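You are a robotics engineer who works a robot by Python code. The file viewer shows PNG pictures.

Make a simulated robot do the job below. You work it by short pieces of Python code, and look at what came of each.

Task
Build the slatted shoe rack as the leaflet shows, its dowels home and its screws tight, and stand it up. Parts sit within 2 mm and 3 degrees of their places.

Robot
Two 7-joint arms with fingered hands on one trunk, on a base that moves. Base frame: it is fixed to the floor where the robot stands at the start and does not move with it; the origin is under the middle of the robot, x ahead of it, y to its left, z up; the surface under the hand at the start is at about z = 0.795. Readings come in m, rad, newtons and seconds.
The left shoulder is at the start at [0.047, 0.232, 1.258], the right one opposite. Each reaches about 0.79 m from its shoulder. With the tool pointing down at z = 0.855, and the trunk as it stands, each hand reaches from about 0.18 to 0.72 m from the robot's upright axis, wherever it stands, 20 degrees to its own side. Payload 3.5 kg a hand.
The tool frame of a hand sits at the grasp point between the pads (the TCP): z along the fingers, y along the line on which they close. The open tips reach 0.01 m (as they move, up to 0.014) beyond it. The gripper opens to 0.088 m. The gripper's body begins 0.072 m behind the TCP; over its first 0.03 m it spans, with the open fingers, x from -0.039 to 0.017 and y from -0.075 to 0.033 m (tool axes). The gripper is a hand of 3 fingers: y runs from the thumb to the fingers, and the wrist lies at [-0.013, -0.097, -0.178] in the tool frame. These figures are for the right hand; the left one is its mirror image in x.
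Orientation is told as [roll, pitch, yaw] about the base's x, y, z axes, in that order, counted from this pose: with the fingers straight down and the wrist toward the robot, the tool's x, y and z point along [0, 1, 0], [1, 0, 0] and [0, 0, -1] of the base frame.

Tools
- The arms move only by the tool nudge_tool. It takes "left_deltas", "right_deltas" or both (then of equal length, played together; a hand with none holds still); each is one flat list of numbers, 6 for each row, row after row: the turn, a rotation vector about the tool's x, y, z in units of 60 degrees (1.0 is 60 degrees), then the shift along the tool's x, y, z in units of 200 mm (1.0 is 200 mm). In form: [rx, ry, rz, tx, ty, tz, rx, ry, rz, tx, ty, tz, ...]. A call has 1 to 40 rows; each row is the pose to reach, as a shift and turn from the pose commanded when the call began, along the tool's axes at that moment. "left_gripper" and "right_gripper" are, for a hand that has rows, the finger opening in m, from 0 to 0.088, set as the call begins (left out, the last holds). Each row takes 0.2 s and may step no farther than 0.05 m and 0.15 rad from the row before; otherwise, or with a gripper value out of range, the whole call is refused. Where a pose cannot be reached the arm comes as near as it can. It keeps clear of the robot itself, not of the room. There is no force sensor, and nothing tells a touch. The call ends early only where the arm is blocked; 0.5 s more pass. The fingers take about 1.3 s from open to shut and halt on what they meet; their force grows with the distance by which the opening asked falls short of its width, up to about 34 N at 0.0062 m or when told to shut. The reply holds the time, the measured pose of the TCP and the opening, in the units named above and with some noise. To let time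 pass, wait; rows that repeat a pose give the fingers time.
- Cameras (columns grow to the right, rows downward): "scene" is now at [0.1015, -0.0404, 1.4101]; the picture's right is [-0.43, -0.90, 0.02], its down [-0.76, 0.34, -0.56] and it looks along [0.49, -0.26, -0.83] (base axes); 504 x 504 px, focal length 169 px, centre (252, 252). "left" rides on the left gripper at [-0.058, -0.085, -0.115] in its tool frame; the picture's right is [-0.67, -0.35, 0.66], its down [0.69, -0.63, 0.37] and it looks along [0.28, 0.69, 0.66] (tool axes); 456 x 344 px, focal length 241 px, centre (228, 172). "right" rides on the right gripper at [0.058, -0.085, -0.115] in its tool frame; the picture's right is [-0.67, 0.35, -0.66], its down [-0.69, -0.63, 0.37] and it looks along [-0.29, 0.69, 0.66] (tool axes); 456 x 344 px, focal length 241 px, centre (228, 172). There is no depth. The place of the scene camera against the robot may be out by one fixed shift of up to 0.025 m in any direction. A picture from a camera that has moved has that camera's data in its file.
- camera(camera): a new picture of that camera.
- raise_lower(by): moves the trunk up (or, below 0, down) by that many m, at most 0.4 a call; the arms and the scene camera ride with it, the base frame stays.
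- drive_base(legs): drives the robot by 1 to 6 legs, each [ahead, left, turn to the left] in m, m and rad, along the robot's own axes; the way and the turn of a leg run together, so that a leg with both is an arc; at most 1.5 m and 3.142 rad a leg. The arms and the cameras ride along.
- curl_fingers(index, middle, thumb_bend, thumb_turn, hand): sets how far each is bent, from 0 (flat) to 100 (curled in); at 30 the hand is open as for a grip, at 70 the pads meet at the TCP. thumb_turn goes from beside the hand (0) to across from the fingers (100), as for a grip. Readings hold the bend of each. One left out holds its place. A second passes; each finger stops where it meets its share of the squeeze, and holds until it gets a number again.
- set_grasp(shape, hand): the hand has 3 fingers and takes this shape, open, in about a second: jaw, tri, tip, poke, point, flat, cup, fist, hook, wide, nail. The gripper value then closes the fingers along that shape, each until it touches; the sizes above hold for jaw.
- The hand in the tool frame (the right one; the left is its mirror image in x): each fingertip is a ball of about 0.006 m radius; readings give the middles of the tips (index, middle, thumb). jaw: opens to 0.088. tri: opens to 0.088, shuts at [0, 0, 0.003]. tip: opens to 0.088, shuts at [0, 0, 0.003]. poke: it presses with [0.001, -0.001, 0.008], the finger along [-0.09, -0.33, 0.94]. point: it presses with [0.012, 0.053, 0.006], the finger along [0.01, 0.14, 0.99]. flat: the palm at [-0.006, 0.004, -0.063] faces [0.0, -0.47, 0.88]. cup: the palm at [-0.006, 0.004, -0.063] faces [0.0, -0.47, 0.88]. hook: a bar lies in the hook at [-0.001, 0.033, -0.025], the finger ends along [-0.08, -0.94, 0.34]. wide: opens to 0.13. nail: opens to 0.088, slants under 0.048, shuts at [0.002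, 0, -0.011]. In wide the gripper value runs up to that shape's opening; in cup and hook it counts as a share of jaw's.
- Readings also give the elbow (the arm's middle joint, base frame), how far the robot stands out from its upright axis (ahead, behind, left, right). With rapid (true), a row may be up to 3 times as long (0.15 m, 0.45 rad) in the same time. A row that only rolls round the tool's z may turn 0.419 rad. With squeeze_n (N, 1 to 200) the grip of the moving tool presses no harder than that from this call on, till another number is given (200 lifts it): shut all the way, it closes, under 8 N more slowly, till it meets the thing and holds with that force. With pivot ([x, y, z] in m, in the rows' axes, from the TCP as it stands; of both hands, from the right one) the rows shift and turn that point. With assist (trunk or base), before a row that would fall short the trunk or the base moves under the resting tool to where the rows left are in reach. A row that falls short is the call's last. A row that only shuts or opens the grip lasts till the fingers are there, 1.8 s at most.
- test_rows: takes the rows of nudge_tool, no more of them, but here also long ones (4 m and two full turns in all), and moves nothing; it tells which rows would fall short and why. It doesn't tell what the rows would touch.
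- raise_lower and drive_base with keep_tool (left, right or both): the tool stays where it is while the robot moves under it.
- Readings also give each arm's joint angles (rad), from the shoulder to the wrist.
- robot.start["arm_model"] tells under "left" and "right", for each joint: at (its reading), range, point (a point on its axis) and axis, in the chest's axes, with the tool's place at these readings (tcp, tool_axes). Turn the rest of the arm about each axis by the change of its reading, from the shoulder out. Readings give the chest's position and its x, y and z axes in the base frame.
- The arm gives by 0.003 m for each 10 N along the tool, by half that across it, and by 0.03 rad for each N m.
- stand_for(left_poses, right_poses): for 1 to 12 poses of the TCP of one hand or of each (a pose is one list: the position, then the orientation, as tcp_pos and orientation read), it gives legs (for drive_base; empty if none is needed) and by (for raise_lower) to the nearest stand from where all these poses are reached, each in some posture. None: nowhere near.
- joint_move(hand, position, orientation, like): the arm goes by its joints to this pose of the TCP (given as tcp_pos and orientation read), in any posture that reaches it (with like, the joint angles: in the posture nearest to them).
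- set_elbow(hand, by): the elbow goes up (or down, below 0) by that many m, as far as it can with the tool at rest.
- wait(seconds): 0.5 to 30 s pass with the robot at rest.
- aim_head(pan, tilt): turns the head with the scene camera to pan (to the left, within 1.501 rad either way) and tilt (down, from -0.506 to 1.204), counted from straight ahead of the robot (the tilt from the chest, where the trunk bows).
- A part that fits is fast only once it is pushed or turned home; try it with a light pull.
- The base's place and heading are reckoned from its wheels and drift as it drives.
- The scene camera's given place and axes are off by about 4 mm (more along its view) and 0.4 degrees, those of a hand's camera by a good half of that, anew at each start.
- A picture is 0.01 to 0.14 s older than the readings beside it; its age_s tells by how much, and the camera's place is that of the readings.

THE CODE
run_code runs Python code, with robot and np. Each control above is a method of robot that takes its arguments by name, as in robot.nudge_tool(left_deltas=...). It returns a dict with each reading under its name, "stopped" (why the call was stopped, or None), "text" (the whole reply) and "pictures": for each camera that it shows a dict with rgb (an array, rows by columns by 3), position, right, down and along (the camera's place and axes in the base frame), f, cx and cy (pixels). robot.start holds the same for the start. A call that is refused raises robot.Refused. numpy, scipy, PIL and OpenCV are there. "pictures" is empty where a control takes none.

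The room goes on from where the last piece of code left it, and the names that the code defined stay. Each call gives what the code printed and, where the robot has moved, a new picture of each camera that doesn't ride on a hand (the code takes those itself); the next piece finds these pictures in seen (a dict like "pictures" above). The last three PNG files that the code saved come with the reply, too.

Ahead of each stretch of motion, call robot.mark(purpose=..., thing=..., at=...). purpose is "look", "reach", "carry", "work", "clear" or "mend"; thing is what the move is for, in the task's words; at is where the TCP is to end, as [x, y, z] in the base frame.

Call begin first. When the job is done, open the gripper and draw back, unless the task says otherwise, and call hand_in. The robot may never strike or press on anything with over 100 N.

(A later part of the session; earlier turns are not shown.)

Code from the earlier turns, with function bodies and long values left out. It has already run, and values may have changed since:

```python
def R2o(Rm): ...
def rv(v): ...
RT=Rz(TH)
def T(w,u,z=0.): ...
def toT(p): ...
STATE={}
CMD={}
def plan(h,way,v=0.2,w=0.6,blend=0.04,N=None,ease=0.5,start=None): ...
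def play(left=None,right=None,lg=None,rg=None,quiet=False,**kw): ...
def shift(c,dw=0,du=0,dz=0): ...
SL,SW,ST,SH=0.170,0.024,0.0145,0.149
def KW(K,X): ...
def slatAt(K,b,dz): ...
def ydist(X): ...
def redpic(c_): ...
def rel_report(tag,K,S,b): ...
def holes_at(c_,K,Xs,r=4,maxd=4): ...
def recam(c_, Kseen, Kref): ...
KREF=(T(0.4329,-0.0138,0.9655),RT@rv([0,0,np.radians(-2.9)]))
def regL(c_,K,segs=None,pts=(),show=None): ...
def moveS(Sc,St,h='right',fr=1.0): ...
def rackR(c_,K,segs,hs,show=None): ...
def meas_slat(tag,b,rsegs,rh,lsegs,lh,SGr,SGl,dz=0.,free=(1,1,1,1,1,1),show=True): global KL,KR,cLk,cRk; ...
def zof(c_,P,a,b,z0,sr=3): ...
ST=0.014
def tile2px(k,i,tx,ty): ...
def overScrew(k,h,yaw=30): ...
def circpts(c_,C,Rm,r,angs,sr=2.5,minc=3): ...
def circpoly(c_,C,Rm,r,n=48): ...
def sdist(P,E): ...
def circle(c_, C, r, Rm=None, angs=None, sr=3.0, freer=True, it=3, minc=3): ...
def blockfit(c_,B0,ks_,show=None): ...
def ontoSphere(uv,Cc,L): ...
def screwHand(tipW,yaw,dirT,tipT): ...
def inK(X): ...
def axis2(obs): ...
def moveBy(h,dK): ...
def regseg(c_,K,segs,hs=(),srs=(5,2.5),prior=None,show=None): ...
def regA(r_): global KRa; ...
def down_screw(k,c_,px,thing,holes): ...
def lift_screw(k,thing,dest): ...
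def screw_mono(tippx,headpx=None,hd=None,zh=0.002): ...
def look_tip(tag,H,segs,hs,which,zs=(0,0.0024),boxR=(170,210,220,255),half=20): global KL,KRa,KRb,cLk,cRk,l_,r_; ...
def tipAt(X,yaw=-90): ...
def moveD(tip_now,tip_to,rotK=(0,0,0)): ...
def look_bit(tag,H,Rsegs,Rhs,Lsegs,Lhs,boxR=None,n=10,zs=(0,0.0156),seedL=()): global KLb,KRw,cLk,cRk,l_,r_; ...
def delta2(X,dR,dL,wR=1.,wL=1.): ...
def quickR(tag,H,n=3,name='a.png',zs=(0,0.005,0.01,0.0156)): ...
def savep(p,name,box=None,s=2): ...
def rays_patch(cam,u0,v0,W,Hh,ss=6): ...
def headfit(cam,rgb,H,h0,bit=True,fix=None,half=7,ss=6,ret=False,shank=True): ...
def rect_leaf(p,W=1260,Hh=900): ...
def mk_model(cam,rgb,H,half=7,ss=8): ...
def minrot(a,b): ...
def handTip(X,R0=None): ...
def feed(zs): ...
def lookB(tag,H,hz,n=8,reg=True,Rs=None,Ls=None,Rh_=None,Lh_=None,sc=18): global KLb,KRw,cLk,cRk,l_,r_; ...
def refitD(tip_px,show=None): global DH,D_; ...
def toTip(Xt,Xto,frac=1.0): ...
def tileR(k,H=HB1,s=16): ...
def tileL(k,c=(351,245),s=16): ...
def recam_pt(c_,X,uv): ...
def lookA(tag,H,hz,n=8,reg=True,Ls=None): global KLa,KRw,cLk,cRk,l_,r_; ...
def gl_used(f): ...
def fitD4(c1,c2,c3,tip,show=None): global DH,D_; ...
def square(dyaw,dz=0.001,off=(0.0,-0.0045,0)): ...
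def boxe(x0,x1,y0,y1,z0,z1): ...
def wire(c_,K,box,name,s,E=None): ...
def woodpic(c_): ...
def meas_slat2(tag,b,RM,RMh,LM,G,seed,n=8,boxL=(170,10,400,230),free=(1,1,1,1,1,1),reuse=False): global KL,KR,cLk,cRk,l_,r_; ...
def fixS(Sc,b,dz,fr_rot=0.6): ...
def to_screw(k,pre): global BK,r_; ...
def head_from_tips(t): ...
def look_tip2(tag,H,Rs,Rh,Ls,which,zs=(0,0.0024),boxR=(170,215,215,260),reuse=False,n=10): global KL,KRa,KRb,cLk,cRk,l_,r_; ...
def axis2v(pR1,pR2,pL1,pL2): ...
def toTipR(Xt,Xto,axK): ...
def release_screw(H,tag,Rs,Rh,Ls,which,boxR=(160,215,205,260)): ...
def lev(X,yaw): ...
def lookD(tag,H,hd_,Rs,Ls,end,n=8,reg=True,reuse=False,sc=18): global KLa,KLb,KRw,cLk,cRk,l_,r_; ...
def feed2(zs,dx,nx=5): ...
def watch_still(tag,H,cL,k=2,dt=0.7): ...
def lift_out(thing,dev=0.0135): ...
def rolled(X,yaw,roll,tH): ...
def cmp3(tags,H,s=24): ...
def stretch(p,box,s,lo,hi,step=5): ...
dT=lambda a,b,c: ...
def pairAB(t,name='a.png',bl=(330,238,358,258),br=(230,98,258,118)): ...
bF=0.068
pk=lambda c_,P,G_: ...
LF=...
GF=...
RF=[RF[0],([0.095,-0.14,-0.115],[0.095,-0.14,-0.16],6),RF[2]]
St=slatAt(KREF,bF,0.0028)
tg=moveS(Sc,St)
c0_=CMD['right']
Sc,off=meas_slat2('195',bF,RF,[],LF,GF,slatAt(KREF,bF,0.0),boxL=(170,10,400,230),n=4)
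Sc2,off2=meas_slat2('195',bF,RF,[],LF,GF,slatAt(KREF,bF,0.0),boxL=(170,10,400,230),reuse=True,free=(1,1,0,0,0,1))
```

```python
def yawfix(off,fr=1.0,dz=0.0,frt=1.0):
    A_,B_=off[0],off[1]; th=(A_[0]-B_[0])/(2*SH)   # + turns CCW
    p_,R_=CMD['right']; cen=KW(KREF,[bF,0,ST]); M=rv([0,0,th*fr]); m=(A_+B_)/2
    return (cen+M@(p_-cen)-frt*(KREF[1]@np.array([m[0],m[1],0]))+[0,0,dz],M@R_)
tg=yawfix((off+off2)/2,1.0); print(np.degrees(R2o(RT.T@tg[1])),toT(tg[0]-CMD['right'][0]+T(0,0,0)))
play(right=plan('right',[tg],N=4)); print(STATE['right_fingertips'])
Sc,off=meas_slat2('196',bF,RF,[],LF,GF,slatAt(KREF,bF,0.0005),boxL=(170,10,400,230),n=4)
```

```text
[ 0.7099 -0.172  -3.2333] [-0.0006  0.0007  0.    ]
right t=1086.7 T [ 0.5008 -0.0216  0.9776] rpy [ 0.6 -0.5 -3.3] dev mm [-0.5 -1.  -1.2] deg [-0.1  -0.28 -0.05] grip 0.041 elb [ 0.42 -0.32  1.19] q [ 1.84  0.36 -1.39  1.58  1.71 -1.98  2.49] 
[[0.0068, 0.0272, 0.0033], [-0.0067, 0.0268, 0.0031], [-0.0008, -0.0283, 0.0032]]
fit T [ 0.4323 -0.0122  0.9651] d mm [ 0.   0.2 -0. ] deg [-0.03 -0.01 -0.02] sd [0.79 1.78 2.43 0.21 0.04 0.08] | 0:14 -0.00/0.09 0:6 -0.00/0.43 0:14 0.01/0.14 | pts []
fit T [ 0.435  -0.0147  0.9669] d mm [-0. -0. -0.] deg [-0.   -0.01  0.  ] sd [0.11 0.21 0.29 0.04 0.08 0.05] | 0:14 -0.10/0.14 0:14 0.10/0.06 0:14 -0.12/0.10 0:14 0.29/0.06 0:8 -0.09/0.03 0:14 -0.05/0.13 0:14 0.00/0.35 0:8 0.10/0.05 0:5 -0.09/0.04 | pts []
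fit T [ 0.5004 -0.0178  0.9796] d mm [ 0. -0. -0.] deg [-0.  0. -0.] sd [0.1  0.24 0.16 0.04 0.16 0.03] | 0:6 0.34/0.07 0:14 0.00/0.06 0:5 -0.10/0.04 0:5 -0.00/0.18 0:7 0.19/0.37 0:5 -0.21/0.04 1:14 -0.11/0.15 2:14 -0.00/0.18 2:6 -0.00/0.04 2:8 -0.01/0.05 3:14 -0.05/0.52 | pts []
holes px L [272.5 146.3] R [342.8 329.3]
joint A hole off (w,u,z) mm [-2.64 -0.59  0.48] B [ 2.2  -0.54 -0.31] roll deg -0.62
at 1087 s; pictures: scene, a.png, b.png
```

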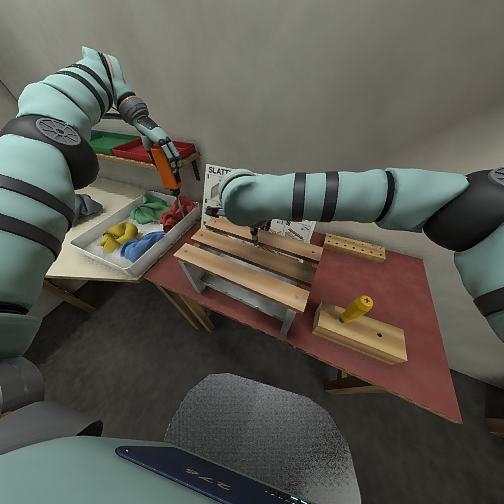

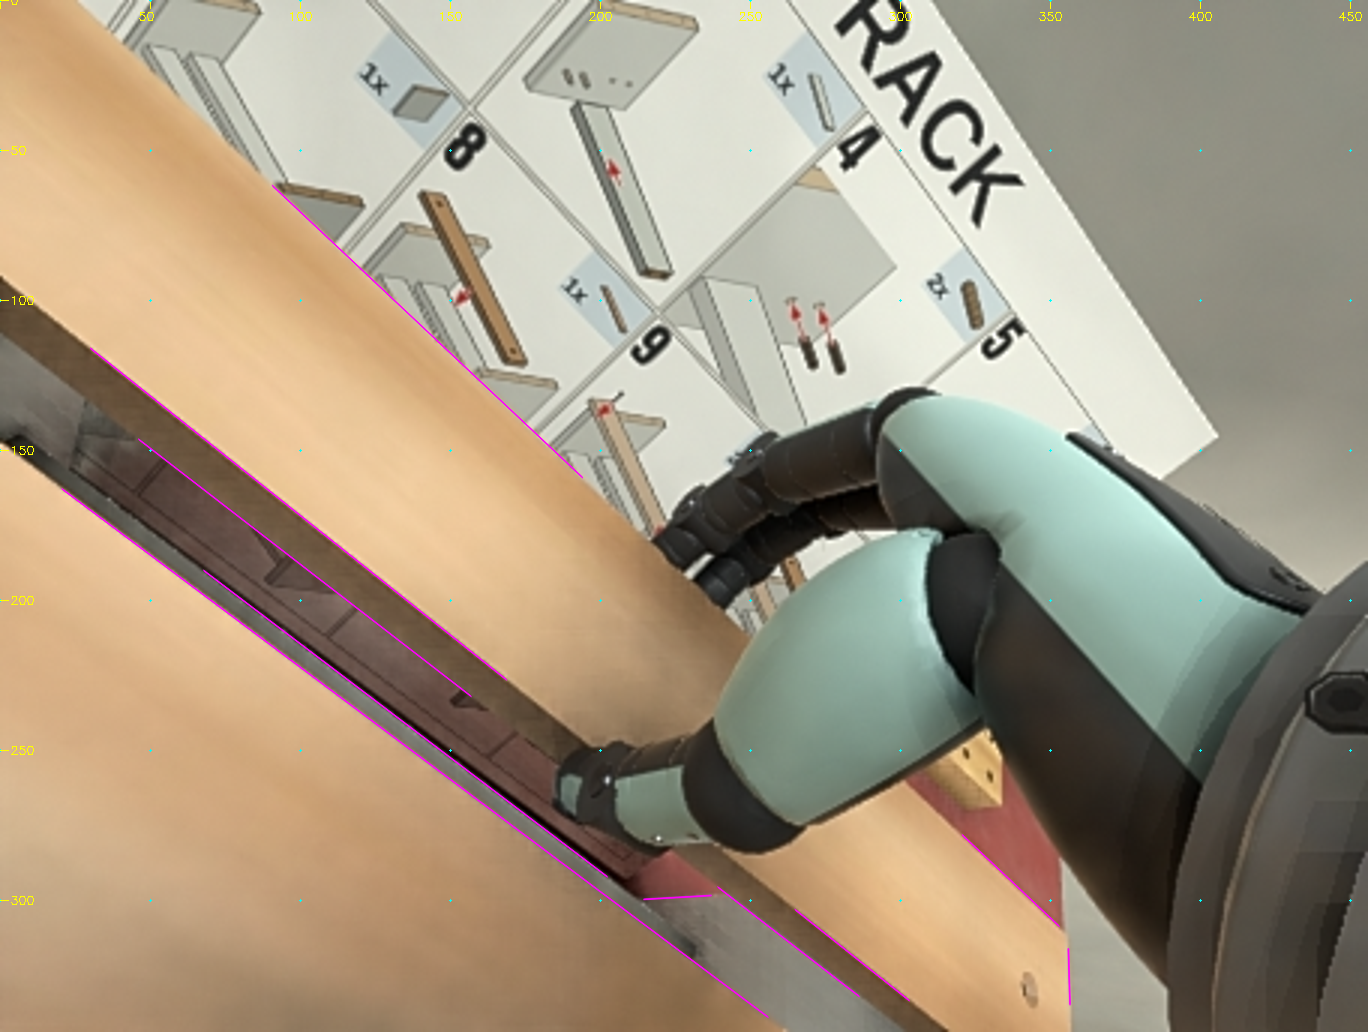

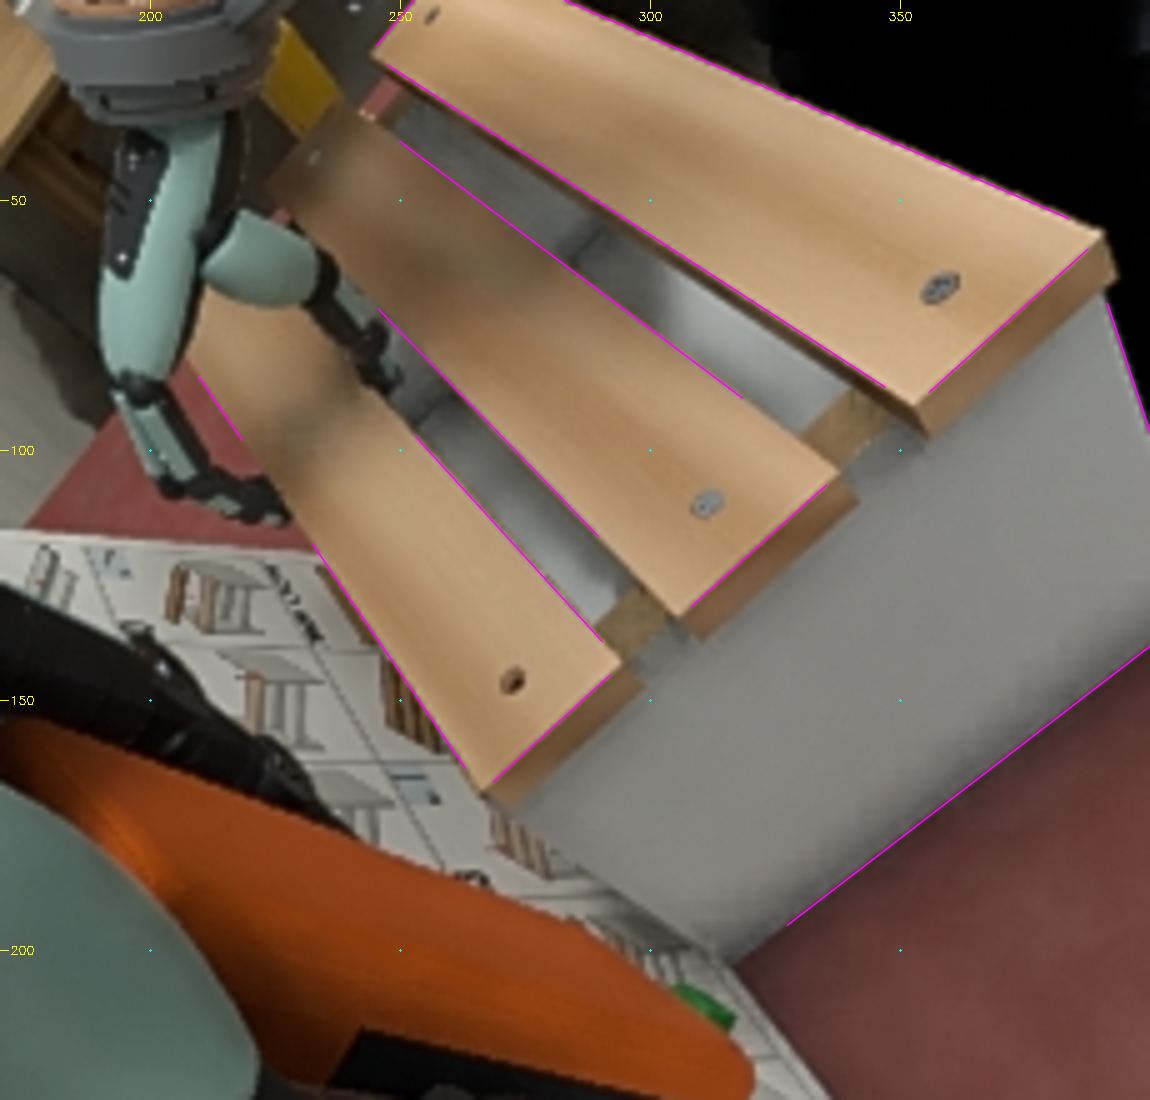

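```python
tg=yawfix(off,1.0)
play(right=plan('right',[tg],N=3)); print(STATE['right_fingertips'])
Sc,off=meas_slat2('197',bF,RF,[],LF,GF,Sc,boxL=(170,10,400,230),n=4)
```

```text
right t=1087.5 T [ 0.502  -0.0191  0.9771] rpy [ 0.3 -0.1 -4. ] dev mm [ 0.5  1.  -1.7] deg [-0.42  0.09  0.13] grip 0.0409 elb [ 0.42 -0.32  1.19] q [ 1.85  0.35 -1.39  1.56  1.72 -1.99  2.5 ] 
[[0.0068, 0.0272, 0.0033], [-0.0067, 0.0268, 0.0031], [-0.0013, -0.028, 0.0023]]
fit T [ 0.4338 -0.0111  0.9646] d mm [ 0.  -0.1 -0.1] deg [ 0.02 -0.01 -0.  ] sd [0.76 1.78 2.42 0.21 0.05 0.08] | 0:14 -0.01/0.12 0:6 -0.06/0.13 0:14 -0.00/0.15 | pts []
fit T [ 0.4352 -0.0146  0.967 ] d mm [0. 0. 0.] deg [ 0.   -0.01 -0.  ] sd [0.11 0.21 0.29 0.04 0.08 0.05] | 0:14 -0.11/0.18 0:14 0.09/0.05 0:14 -0.10/0.11 0:14 0.30/0.06 0:8 -0.10/0.05 0:14 -0.09/0.11 0:14 0.00/0.35 0:8 0.08/0.04 0:5 -0.09/0.04 | pts []
fit T [ 0.5004 -0.0167  0.9797] d mm [ 0. -0. -0.] deg [ 0.01 -0.03  0.  ] sd [0.1  0.24 0.17 0.04 0.16 0.03] | 0:6 0.24/0.07 0:14 0.00/0.05 0:5 -0.10/0.04 0:5 -0.21/0.23 0:6 0.01/0.11 0:5 -0.30/0.16 1:14 -0.04/0.19 2:14 0.00/0.15 2:6 0.10/0.08 2:8 -0.03/0.08 3:14 -0.20/0.42 | pts []
holes px L [271.2 148.4] R [342.2 331.2]
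joint A hole off (w,u,z) mm [0.16 0.55 0.57] B [-1.    0.55 -0.09] roll deg -0.24
at 1088 s; pictures: scene, a.png, b.png
```

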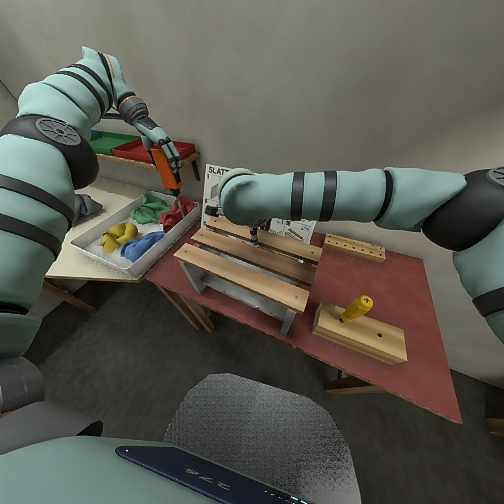

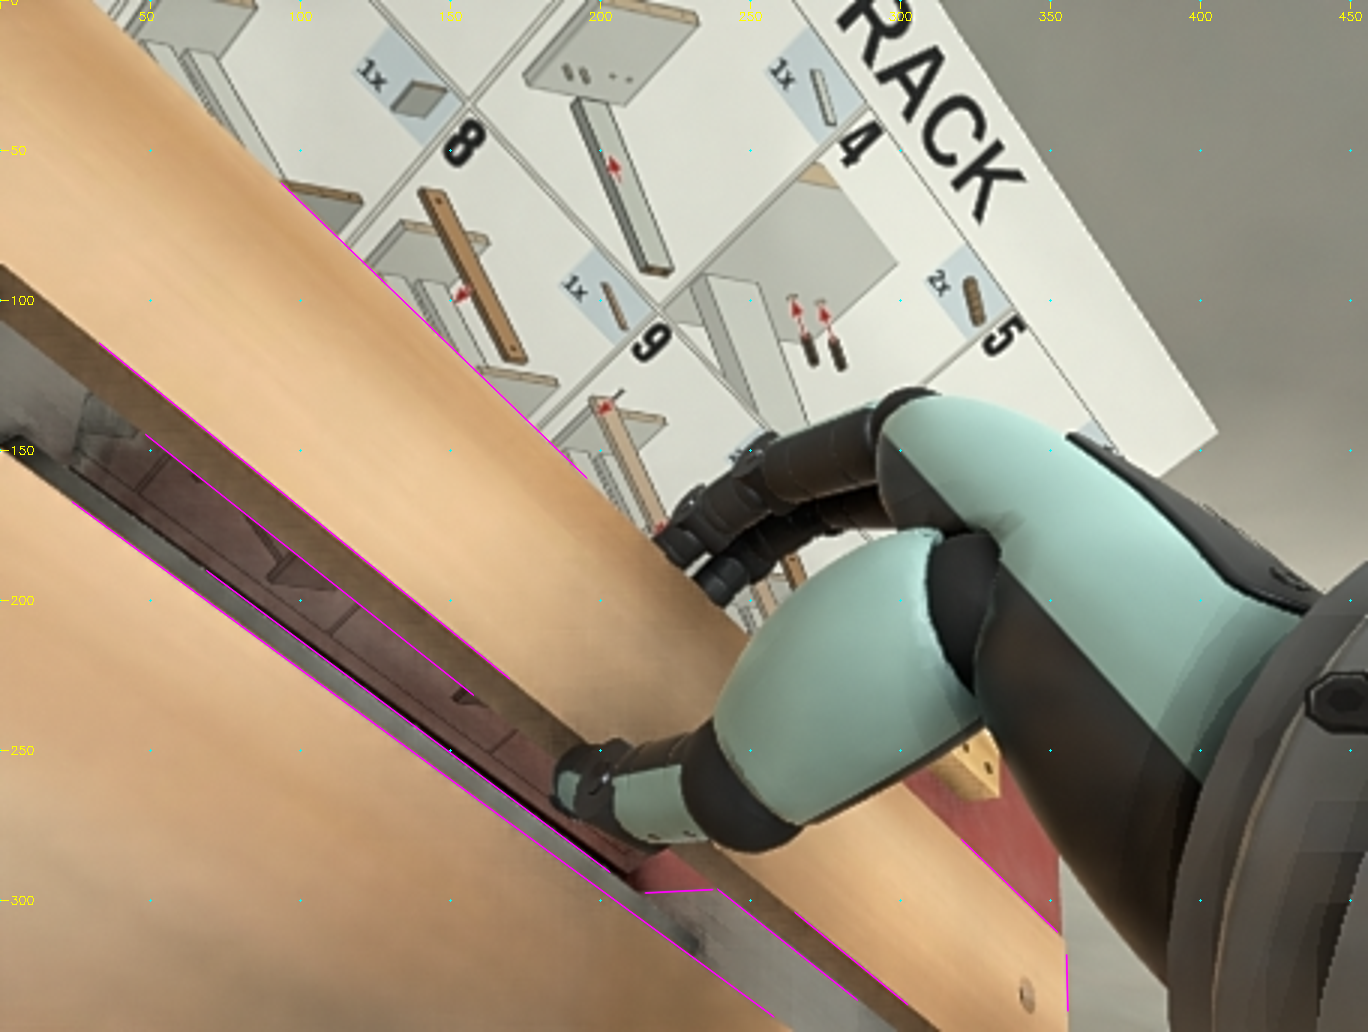

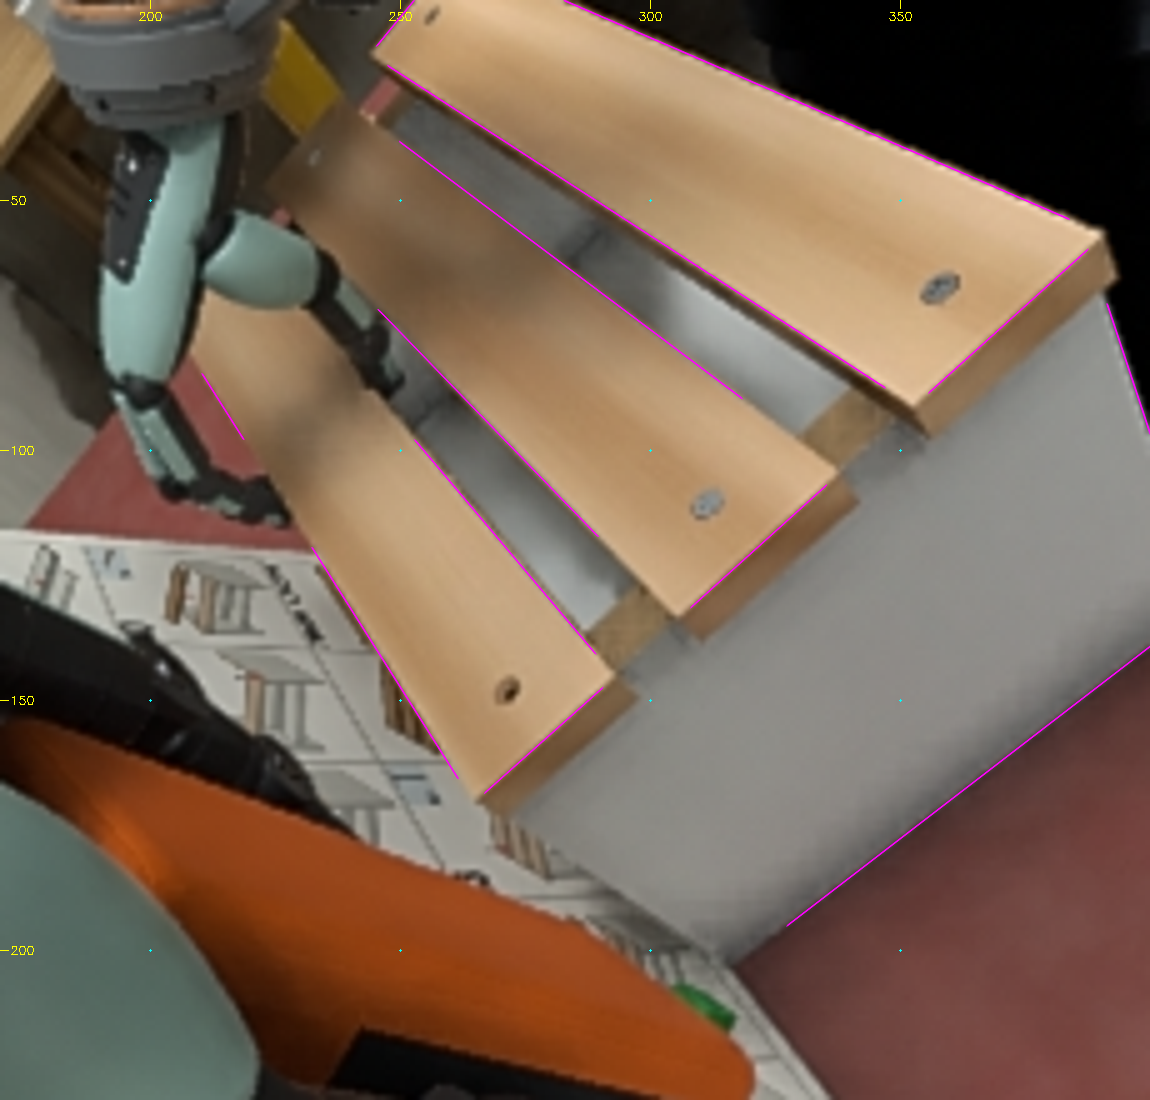

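```python
tg=yawfix(off,1.0,dz=-0.0008,frt=0.8)
play(right=plan('right',[tg],N=2)); print(STATE['right_fingertips'])
Sc,off=meas_slat2('198',bF,RF,[],LF,GF,Sc,boxL=(170,10,400,230),n=4)
Sc2,off2=meas_slat2('198',bF,RF,[],LF,GF,slatAt(KREF,bF,0.0),boxL=(170,10,400,230),reuse=True,free=(1,1,0,0,0,1))
```

```text
right t=1088.0 T [ 0.502  -0.0191  0.9771] rpy [ 0.3 -0.1 -4. ] dev mm [ 0.1  1.4 -0.9] deg [-0.42  0.09 -0.09] grip 0.0409 elb [ 0.42 -0.32  1.19] q [ 1.85  0.35 -1.39  1.56  1.72 -1.99  2.5 ] 
[[0.0068, 0.0272, 0.0033], [-0.0067, 0.0268, 0.0031], [0.0002, -0.0283, 0.0027]]
fit T [ 0.4338 -0.0112  0.9646] d mm [ 0.  0. -0.] deg [-0.01 -0.    0.  ] sd [0.76 1.79 2.41 0.21 0.04 0.08] | 0:14 0.00/0.09 0:6 -0.00/0.21 0:14 0.02/0.10 | pts []
fit T [ 0.4352 -0.0146  0.967 ] d mm [ 0.  0. -0.] deg [ 0.01 -0.01  0.01] sd [0.12 0.22 0.29 0.04 0.08 0.05] | 0:14 -0.09/0.15 0:14 0.10/0.07 0:14 -0.10/0.10 0:14 0.25/0.06 0:8 -0.10/0.04 0:14 -0.04/0.12 0:14 0.01/0.37 0:8 0.09/0.04 0:5 -0.09/0.05 | pts []
fit T [ 0.5005 -0.0164  0.9796] d mm [ 0. -0. -0.] deg [-0.   -0.03 -0.  ] sd [0.1  0.25 0.17 0.04 0.16 0.03] | 0:6 0.21/0.05 0:14 0.08/0.06 0:5 -0.11/0.07 0:5 -0.21/0.20 0:8 -0.05/0.43 0:5 -0.19/0.26 1:14 -0.00/0.18 2:14 0.10/0.34 2:6 0.11/0.06 2:8 -0.04/0.05 3:14 -0.35/0.35 | pts []
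holes px L [271.1 148.7] R [342.1 331.2]
joint A hole off (w,u,z) mm [0.64 0.79 0.41] B [-1.24  0.8  -0.11] roll deg -0.38
fit T [ 0.4338 -0.0112  0.9645] d mm [ 0.  0. -0.] deg [-0.01  0.   -0.  ] sd [0.76 1.79 2.41 0.21 0.04 0.08] | 0:14 -0.00/0.09 0:6 0.00/0.21 0:14 -0.01/0.10 | pts []
fit T [ 0.4352 -0.0147  0.967 ] d mm [-0. -0. -0.] deg [-0.01  0.    0.01] sd [0.12 0.22 0.3  0.04 0.08 0.05] | 0:14 -0.10/0.15 0:14 0.09/0.08 0:14 -0.10/0.11 0:14 0.25/0.06 0:8 -0.09/0.00 0:14 0.00/0.13 0:14 0.01/0.37 0:8 0.11/0.05 0:5 -0.10/0.05 | pts []
fit T [ 0.5005 -0.0167  0.9795] d mm [-0. -0.  0.] deg [ 0.  0. -0.] sd [0.04 0.15 0.03] | 0:6 0.18/0.06 0:14 0.19/0.05 0:5 -0.02/0.06 0:5 0.11/0.15 0:8 -0.00/0.42 0:5 -0.32/0.23 1:14 -0.40/0.22 2:14 0.20/0.33 2:6 0.09/0.06 2:8 0.09/0.04 3:14 -0.35/0.34 | pts []
holes px L [271.1 148.9] R [342.4 331.5]
joint A hole off (w,u,z) mm [0.75 0.5  0.  ] B [-1.4   0.51  0.  ] roll deg 0.00
at 1088 s; pictures: scene, a.png, b.png
```

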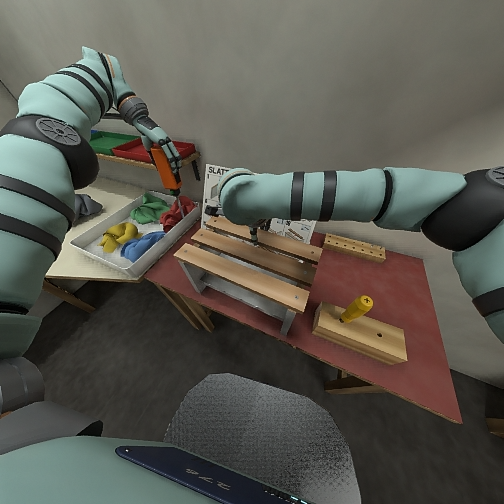

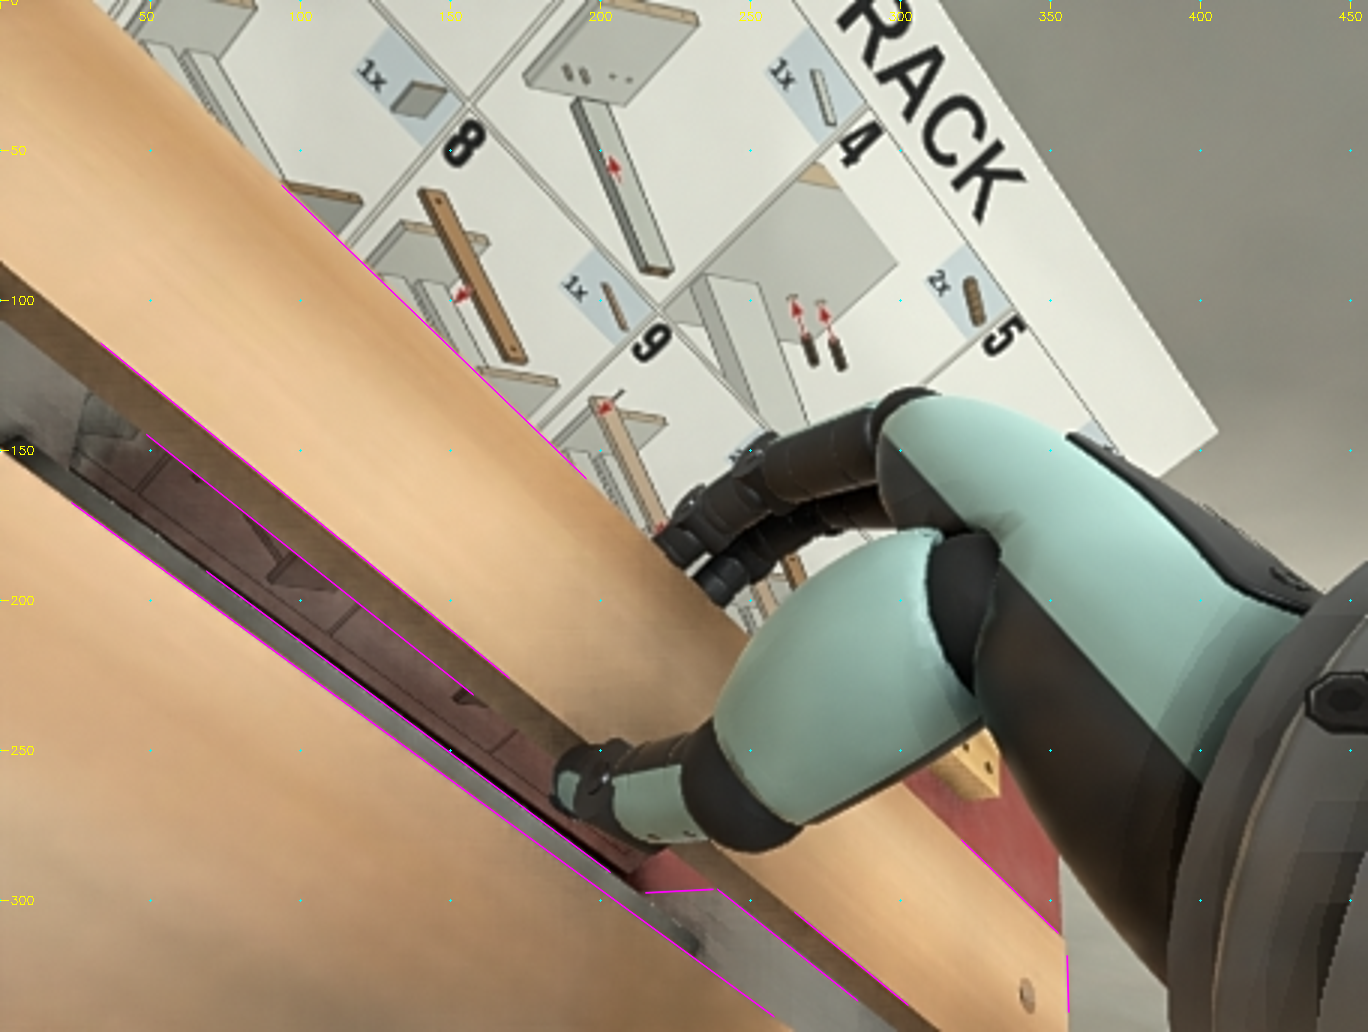

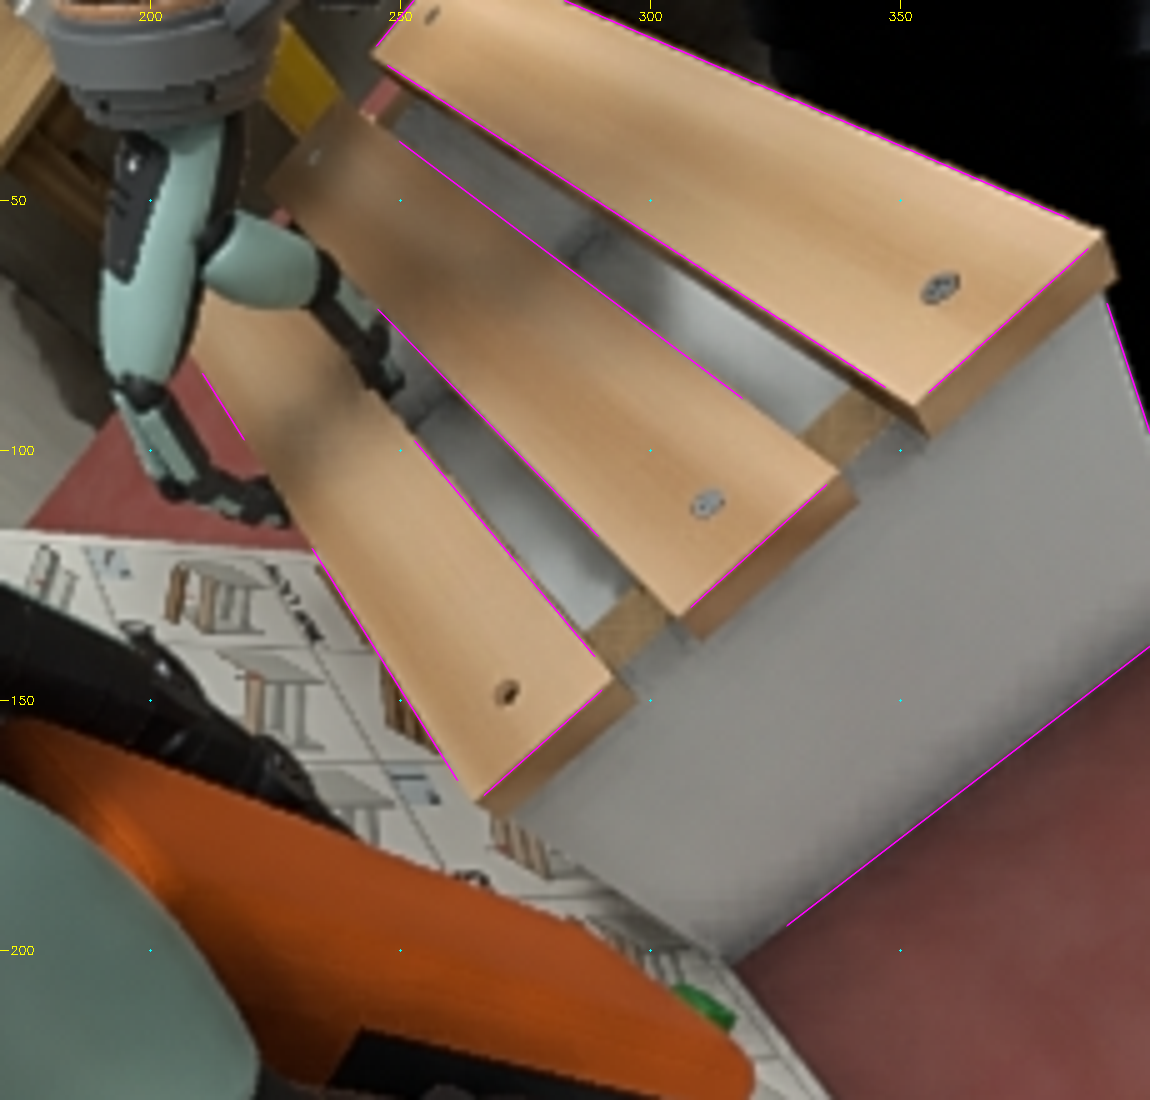

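```python
tg=yawfix((off+off2)/2,1.8,dz=0.0,frt=0.5)
play(right=plan('right',[tg],N=3)); print(STATE['right_fingertips'])
Sc,off=meas_slat2('199',bF,RF,[],LF,GF,Sc,boxL=(170,10,400,230),n=4)
Sc2,off2=meas_slat2('199',bF,RF,[],LF,GF,slatAt(KREF,bF,0.0),boxL=(170,10,400,230),reuse=True,free=(1,1,0,0,0,1))
```

```text
right t=1088.7 T [ 0.5019 -0.021   0.9772] rpy [ 0.6 -0.5 -3.6] dev mm [-0.2 -0.2 -0.8] deg [-0.16 -0.33 -0.32] grip 0.0409 elb [ 0.42 -0.32  1.19] q [ 1.84  0.36 -1.39  1.58  1.71 -1.98  2.5 ] 
[[0.0068, 0.0272, 0.0033], [-0.0067, 0.0268, 0.0031], [0.0002, -0.0283, 0.0027]]
fit T [ 0.4334 -0.0115  0.9647] d mm [ 0.   0.1 -0.1] deg [-0.02  0.01 -0.01] sd [0.79 1.77 2.42 0.21 0.04 0.08] | 0:14 0.00/0.11 0:6 0.00/0.13 0:14 -0.01/0.13 | pts []
fit T [ 0.4351 -0.0148  0.967 ] d mm [0. 0. 0.] deg [ 0.01 -0.   -0.  ] sd [0.11 0.22 0.29 0.04 0.08 0.05] | 0:14 -0.10/0.16 0:14 0.11/0.07 0:14 -0.09/0.12 0:14 0.31/0.05 0:8 -0.11/0.04 0:14 -0.04/0.13 0:14 0.00/0.35 0:8 0.08/0.05 0:5 -0.09/0.04 | pts []
fit T [ 0.5006 -0.0167  0.9798] d mm [-0. -0. -0.] deg [ 0. -0. -0.] sd [0.09 0.24 0.16 0.04 0.16 0.03] | 0:6 0.40/0.05 0:14 -0.01/0.05 0:5 -0.11/0.00 0:5 -0.07/0.08 0:8 0.04/0.19 0:5 -0.21/0.05 1:14 -0.06/0.18 2:14 0.05/0.35 2:6 0.10/0.06 2:8 -0.05/0.05 3:14 -0.20/0.33 | pts []
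holes px L [270.7 148.7] R [342.2 332.7]
joint A hole off (w,u,z) mm [1.03 0.55 0.7 ] B [-1.22  0.56 -0.13] roll deg -0.41
fit T [ 0.4334 -0.0114  0.9646] d mm [ 0.   0.1 -0. ] deg [-0.02  0.   -0.  ] sd [0.79 1.77 2.42 0.21 0.04 0.08] | 0:14 0.00/0.10 0:6 0.00/0.13 0:14 -0.01/0.13 | pts []
fit T [ 0.4351 -0.0148  0.967 ] d mm [0. 0. 0.] deg [-0.  0.  0.] sd [0.11 0.21 0.29 0.04 0.08 0.05] | 0:14 -0.10/0.16 0:14 0.09/0.06 0:14 -0.11/0.12 0:14 0.30/0.05 0:8 -0.09/0.00 0:14 -0.05/0.13 0:14 0.00/0.35 0:8 0.12/0.05 0:5 -0.11/0.00 | pts []
fit T [ 0.5008 -0.0171  0.9795] d mm [-0. -0.  0.] deg [0. 0. 0.] sd [0.04 0.16 0.03] | 0:6 0.30/0.11 0:14 0.15/0.05 0:5 0.00/0.04 0:5 0.29/0.12 0:8 0.00/0.18 0:5 -0.30/0.06 1:14 -0.60/0.19 2:14 0.20/0.13 2:6 0.10/0.05 2:8 0.10/0.03 3:14 -0.20/0.32 | pts []
holes px L [270.6 148.9] R [342.6 332.9]
joint A hole off (w,u,z) mm [1.28 0.16 0.  ] B [-1.4   0.17  0.  ] roll deg 0.00
at 1089 s; pictures: scene, a.png, b.png
```

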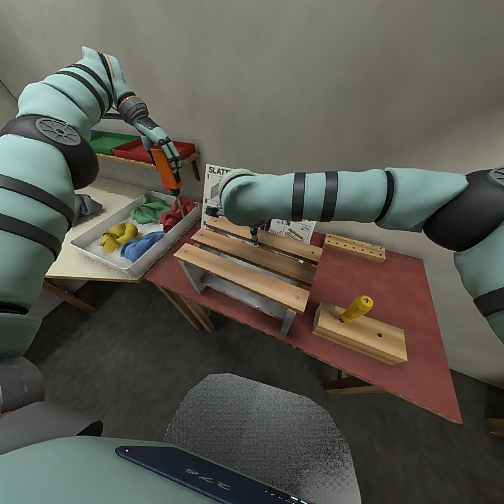

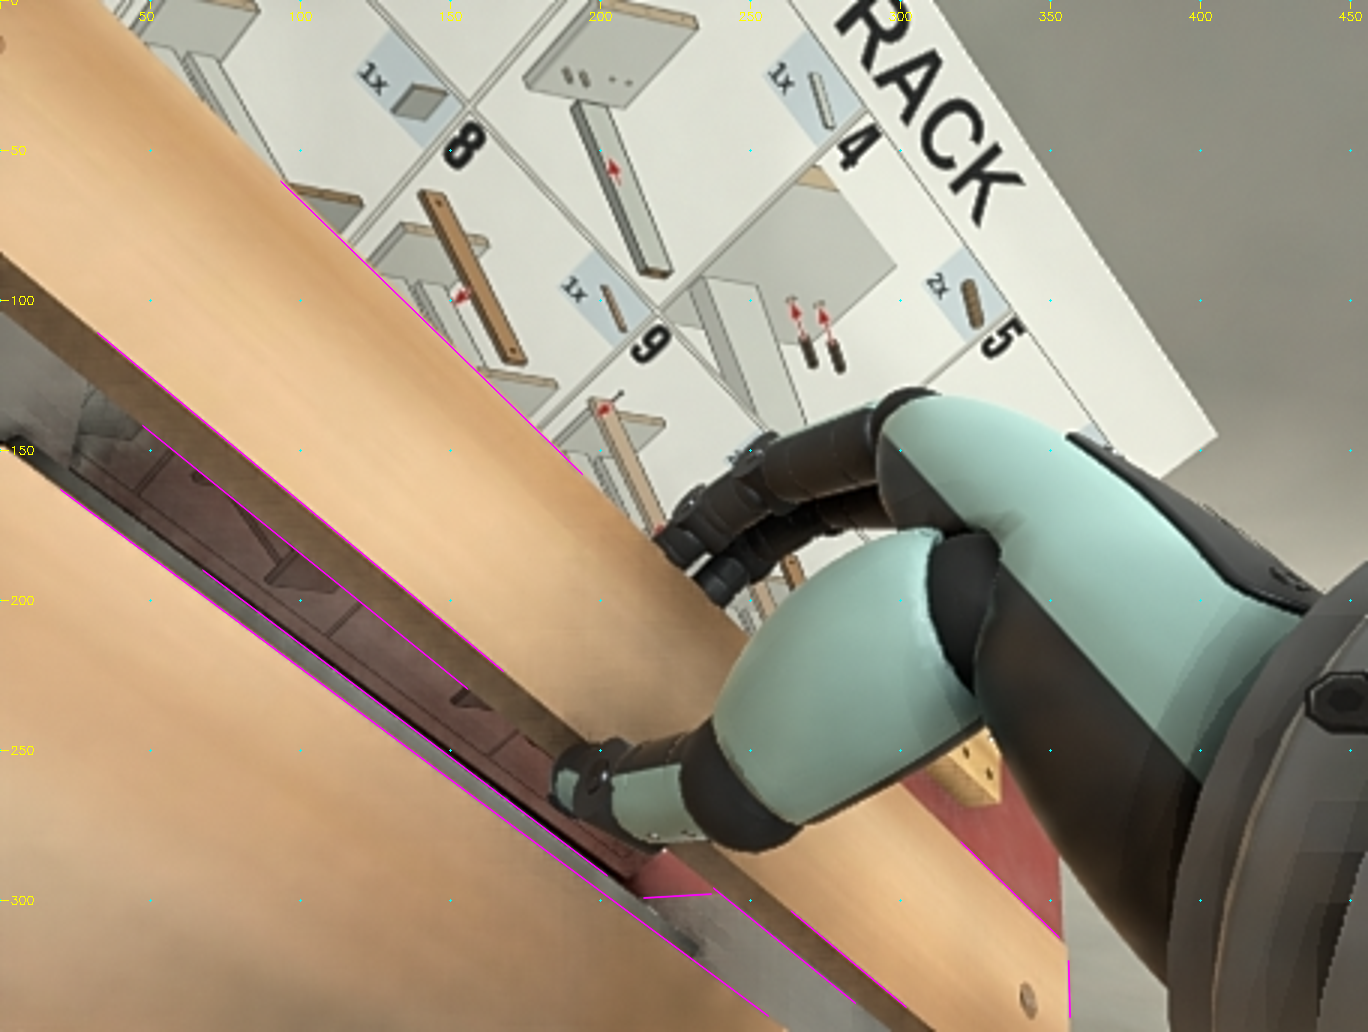

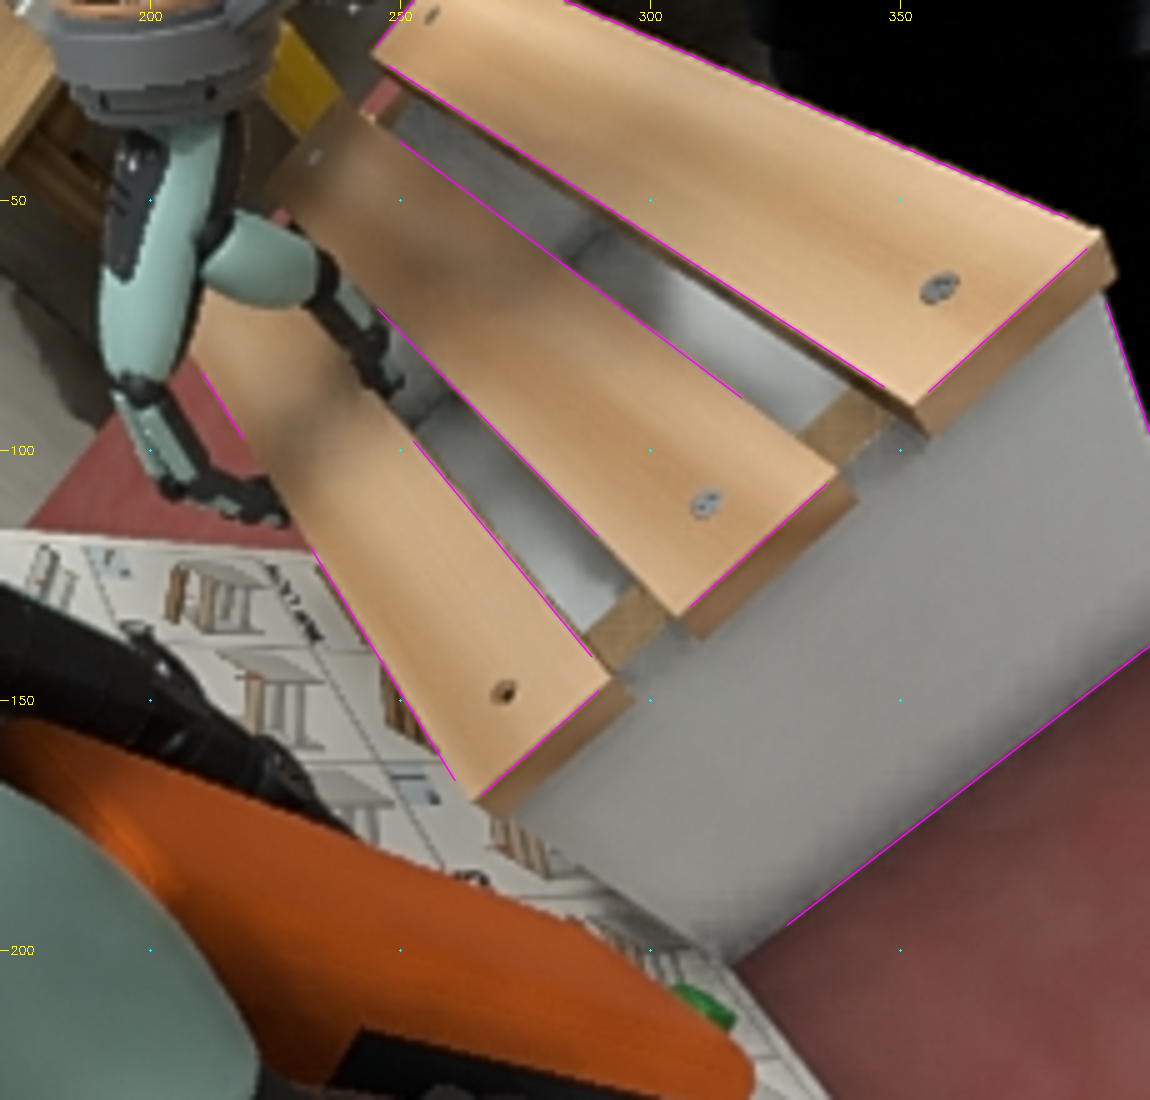

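```python
tg=yawfix((off+off2)/2,2.0,dz=0.0,frt=0.5); print(np.degrees(R2o(RT.T@tg[1])))
play(right=plan('right',[tg],N=3)); print(STATE['right_fingertips'])
Sc,off=meas_slat2('200',bF,RF,[],LF,GF,Sc,boxL=(170,10,400,230),n=4)
Sc2,off2=meas_slat2('200',bF,RF,[],LF,GF,slatAt(KREF,bF,0.0),boxL=(170,10,400,230),reuse=True,free=(1,1,0,0,0,1))
import os
for f in ('a.png','b.png'): os.remove(f)
```

```text
[ 0.7099 -0.172  -2.2963]
right t=1089.4 T [ 0.5033 -0.0205  0.9773] rpy [ 0.5 -0.2 -2.5] dev mm [ 1.1  0.5 -0.7] deg [-0.25  0.01 -0.24] grip 0.0412 elb [ 0.42 -0.32  1.19] q [ 1.84  0.36 -1.39  1.58  1.7  -1.97  2.47] 
[[0.0068, 0.0272, 0.0033], [-0.0067, 0.0268, 0.0031], [0.0001, -0.0274, 0.0032]]
fit T [ 0.4342 -0.0108  0.9647] d mm [ 0.   0.3 -0. ] deg [-0.06  0.01 -0.03] sd [0.79 1.78 2.43 0.22 0.05 0.09] | 0:13 0.01/0.12 0:6 -0.02/0.34 0:14 -0.00/0.16 | pts []
fit T [ 0.4352 -0.0148  0.9669] d mm [0. 0. 0.] deg [-0.01  0.    0.  ] sd [0.12 0.21 0.29 0.04 0.08 0.05] | 0:14 -0.10/0.14 0:14 0.10/0.06 0:14 -0.11/0.13 0:14 0.29/0.05 0:8 -0.09/0.04 0:14 -0.05/0.11 0:14 -0.00/0.39 0:8 0.02/0.04 0:5 -0.11/0.00 | pts []
fit T [ 0.5013 -0.0167  0.9799] d mm [-0.  0.  0.] deg [ 0.    0.01 -0.  ] sd [0.1  0.24 0.17 0.04 0.16 0.03] | 0:6 0.53/0.07 0:14 0.01/0.04 0:5 -0.11/0.00 0:4 -0.10/0.04 0:8 0.15/0.16 0:5 -0.22/0.05 1:14 -0.05/0.17 2:14 0.10/0.34 2:6 -0.01/0.08 2:8 -0.06/0.05 3:14 -0.15/0.27 | pts []
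holes px L [270.7 148.8] R [341.8 334.9]
joint A hole off (w,u,z) mm [1.12 0.61 0.88] B [ 0.01  0.61 -0.17] roll deg -0.42
fit T [ 0.4343 -0.0102  0.9646] d mm [ 0.   0.2 -0. ] deg [-0.06  0.   -0.01] sd [0.79 1.78 2.43 0.22 0.05 0.09] | 0:13 -0.03/0.11 0:6 0.01/0.34 0:14 -0.00/0.16 | pts []
fit T [ 0.4352 -0.0148  0.9669] d mm [ 0. -0.  0.] deg [ 0.01 -0.01  0.  ] sd [0.12 0.21 0.29 0.04 0.08 0.05] | 0:14 -0.10/0.14 0:14 0.10/0.06 0:14 -0.09/0.13 0:14 0.30/0.06 0:8 -0.03/0.05 0:14 -0.09/0.10 0:14 0.01/0.40 0:8 0.07/0.04 0:5 -0.10/0.00 | pts []
fit T [ 0.5015 -0.0172  0.9795] d mm [-0. -0.  0.] deg [ 0.  0. -0.] sd [0.04 0.18 0.03] | 0:6 0.55/0.10 0:14 0.10/0.00 0:5 -0.00/0.00 0:4 0.36/0.05 0:8 0.10/0.14 0:5 -0.30/0.08 1:14 -0.75/0.22 2:14 0.20/0.15 2:6 -0.00/0.05 2:8 0.10/0.05 3:14 -0.10/0.30 | pts []
holes px L [270.6 149.1] R [342.3 335.2]
joint A hole off (w,u,z) mm [1.48 0.09 0.  ] B [-0.2  0.1  0. ] roll deg 0.00
at 1089 s; pictures: scene
```

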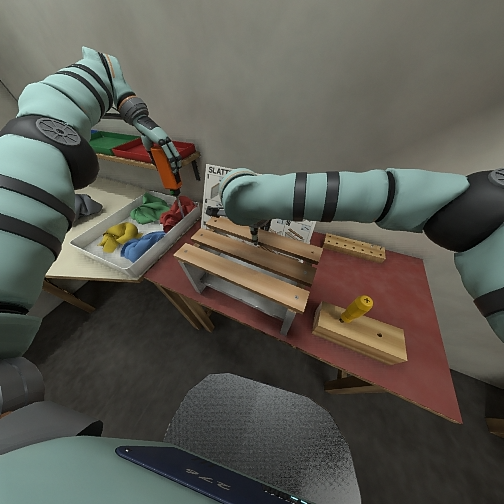

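```python
tg=yawfix((off+off2)/2,0.3,dz=0.0,frt=1.3)
play(right=plan('right',[tg],N=3)); print(STATE['right_fingertips'])
Sc,off=meas_slat2('201',bF,RF,[],LF,GF,Sc,boxL=(170,10,400,230),n=4)
Sc2,off2=meas_slat2('201',bF,RF,[],LF,GF,slatAt(KREF,bF,0.0),boxL=(170,10,400,230),reuse=True,free=(1,1,0,0,0,1))
for f in ('a.png','b.png'): os.remove(f)
```

```text
right t=1090.1 T [ 0.501  -0.0219  0.9779] rpy [ 0.4 -0.2 -2.3] dev mm [-0.3 -0.5 -0.1] deg [-0.31 -0.05 -0.04] grip 0.0412 elb [ 0.42 -0.32  1.19] q [ 1.84  0.36 -1.39  1.58  1.7  -1.97  2.47] 
[[0.0068, 0.0272, 0.0033], [-0.0067, 0.0268, 0.0031], [0.0015, -0.0278, 0.0032]]
fit T [ 0.4331 -0.0109  0.9648] d mm [ 0.   0.2 -0.1] deg [-0.02 -0.01 -0.03] sd [0.81 1.77 2.43 0.21 0.04 0.09] | 0:14 0.00/0.12 0:6 0.02/0.54 0:14 -0.03/0.19 | pts []
fit T [ 0.4352 -0.0148  0.967 ] d mm [0. 0. 0.] deg [ 0. -0.  0.] sd [0.11 0.21 0.29 0.04 0.08 0.05] | 0:14 -0.15/0.17 0:14 0.10/0.04 0:14 -0.10/0.11 0:14 0.30/0.04 0:8 -0.10/0.05 0:14 -0.00/0.12 0:14 0.00/0.33 0:8 0.10/0.05 0:5 -0.10/0.04 | pts []
fit T [ 0.5002 -0.0167  0.9802] d mm [ 0. -0. -0.] deg [ 0.01 -0.03  0.  ] sd [0.1  0.25 0.17 0.04 0.16 0.04] | 0:6 0.71/0.12 0:14 0.08/0.08 0:5 -0.20/0.00 0:4 -0.15/0.18 0:8 0.20/0.28 0:5 -0.28/0.07 1:14 -0.09/0.19 2:14 -0.10/0.17 2:6 0.06/0.05 2:8 -0.05/0.05 3:14 -0.25/0.42 | pts []
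holes px L [271.2 147.8] R [341.3 335.6]
joint A hole off (w,u,z) mm [-0.24  0.58  1.39] B [-0.7   0.58  0.08] roll deg -0.57
fit T [ 0.4332 -0.0107  0.9647] d mm [ 0.   0.1 -0. ] deg [-0.03  0.   -0.02] sd [0.81 1.77 2.43 0.21 0.04 0.09] | 0:14 0.01/0.11 0:6 0.02/0.57 0:14 -0.05/0.19 | pts []
fit T [ 0.4352 -0.0148  0.967 ] d mm [ 0. -0.  0.] deg [ 0.   -0.01  0.01] sd [0.12 0.21 0.29 0.04 0.08 0.05] | 0:14 -0.14/0.17 0:14 0.10/0.04 0:14 -0.10/0.11 0:14 0.29/0.05 0:8 -0.11/0.05 0:14 -0.00/0.12 0:14 0.01/0.33 0:8 0.10/0.05 0:5 -0.10/0.04 | pts []
fit T [ 0.5005 -0.0177  0.9795] d mm [0. 0. 0.] deg [0. 0. 0.] sd [0.04 0.18 0.03] | 0:6 0.55/0.13 0:14 0.10/0.03 0:5 -0.00/0.00 0:4 0.35/0.15 0:8 0.10/0.22 0:5 -0.30/0.05 1:14 -0.95/0.16 2:14 0.25/0.13 2:6 0.10/0.04 2:8 0.10/0.04 3:14 -0.10/0.45 | pts []
holes px L [271.1 148.1] R [341.9 336. ]
joint A hole off (w,u,z) mm [ 0.22 -0.43  0.  ] B [-0.73 -0.42  0.  ] roll deg 0.00
at 1090 s; pictures: scene
```

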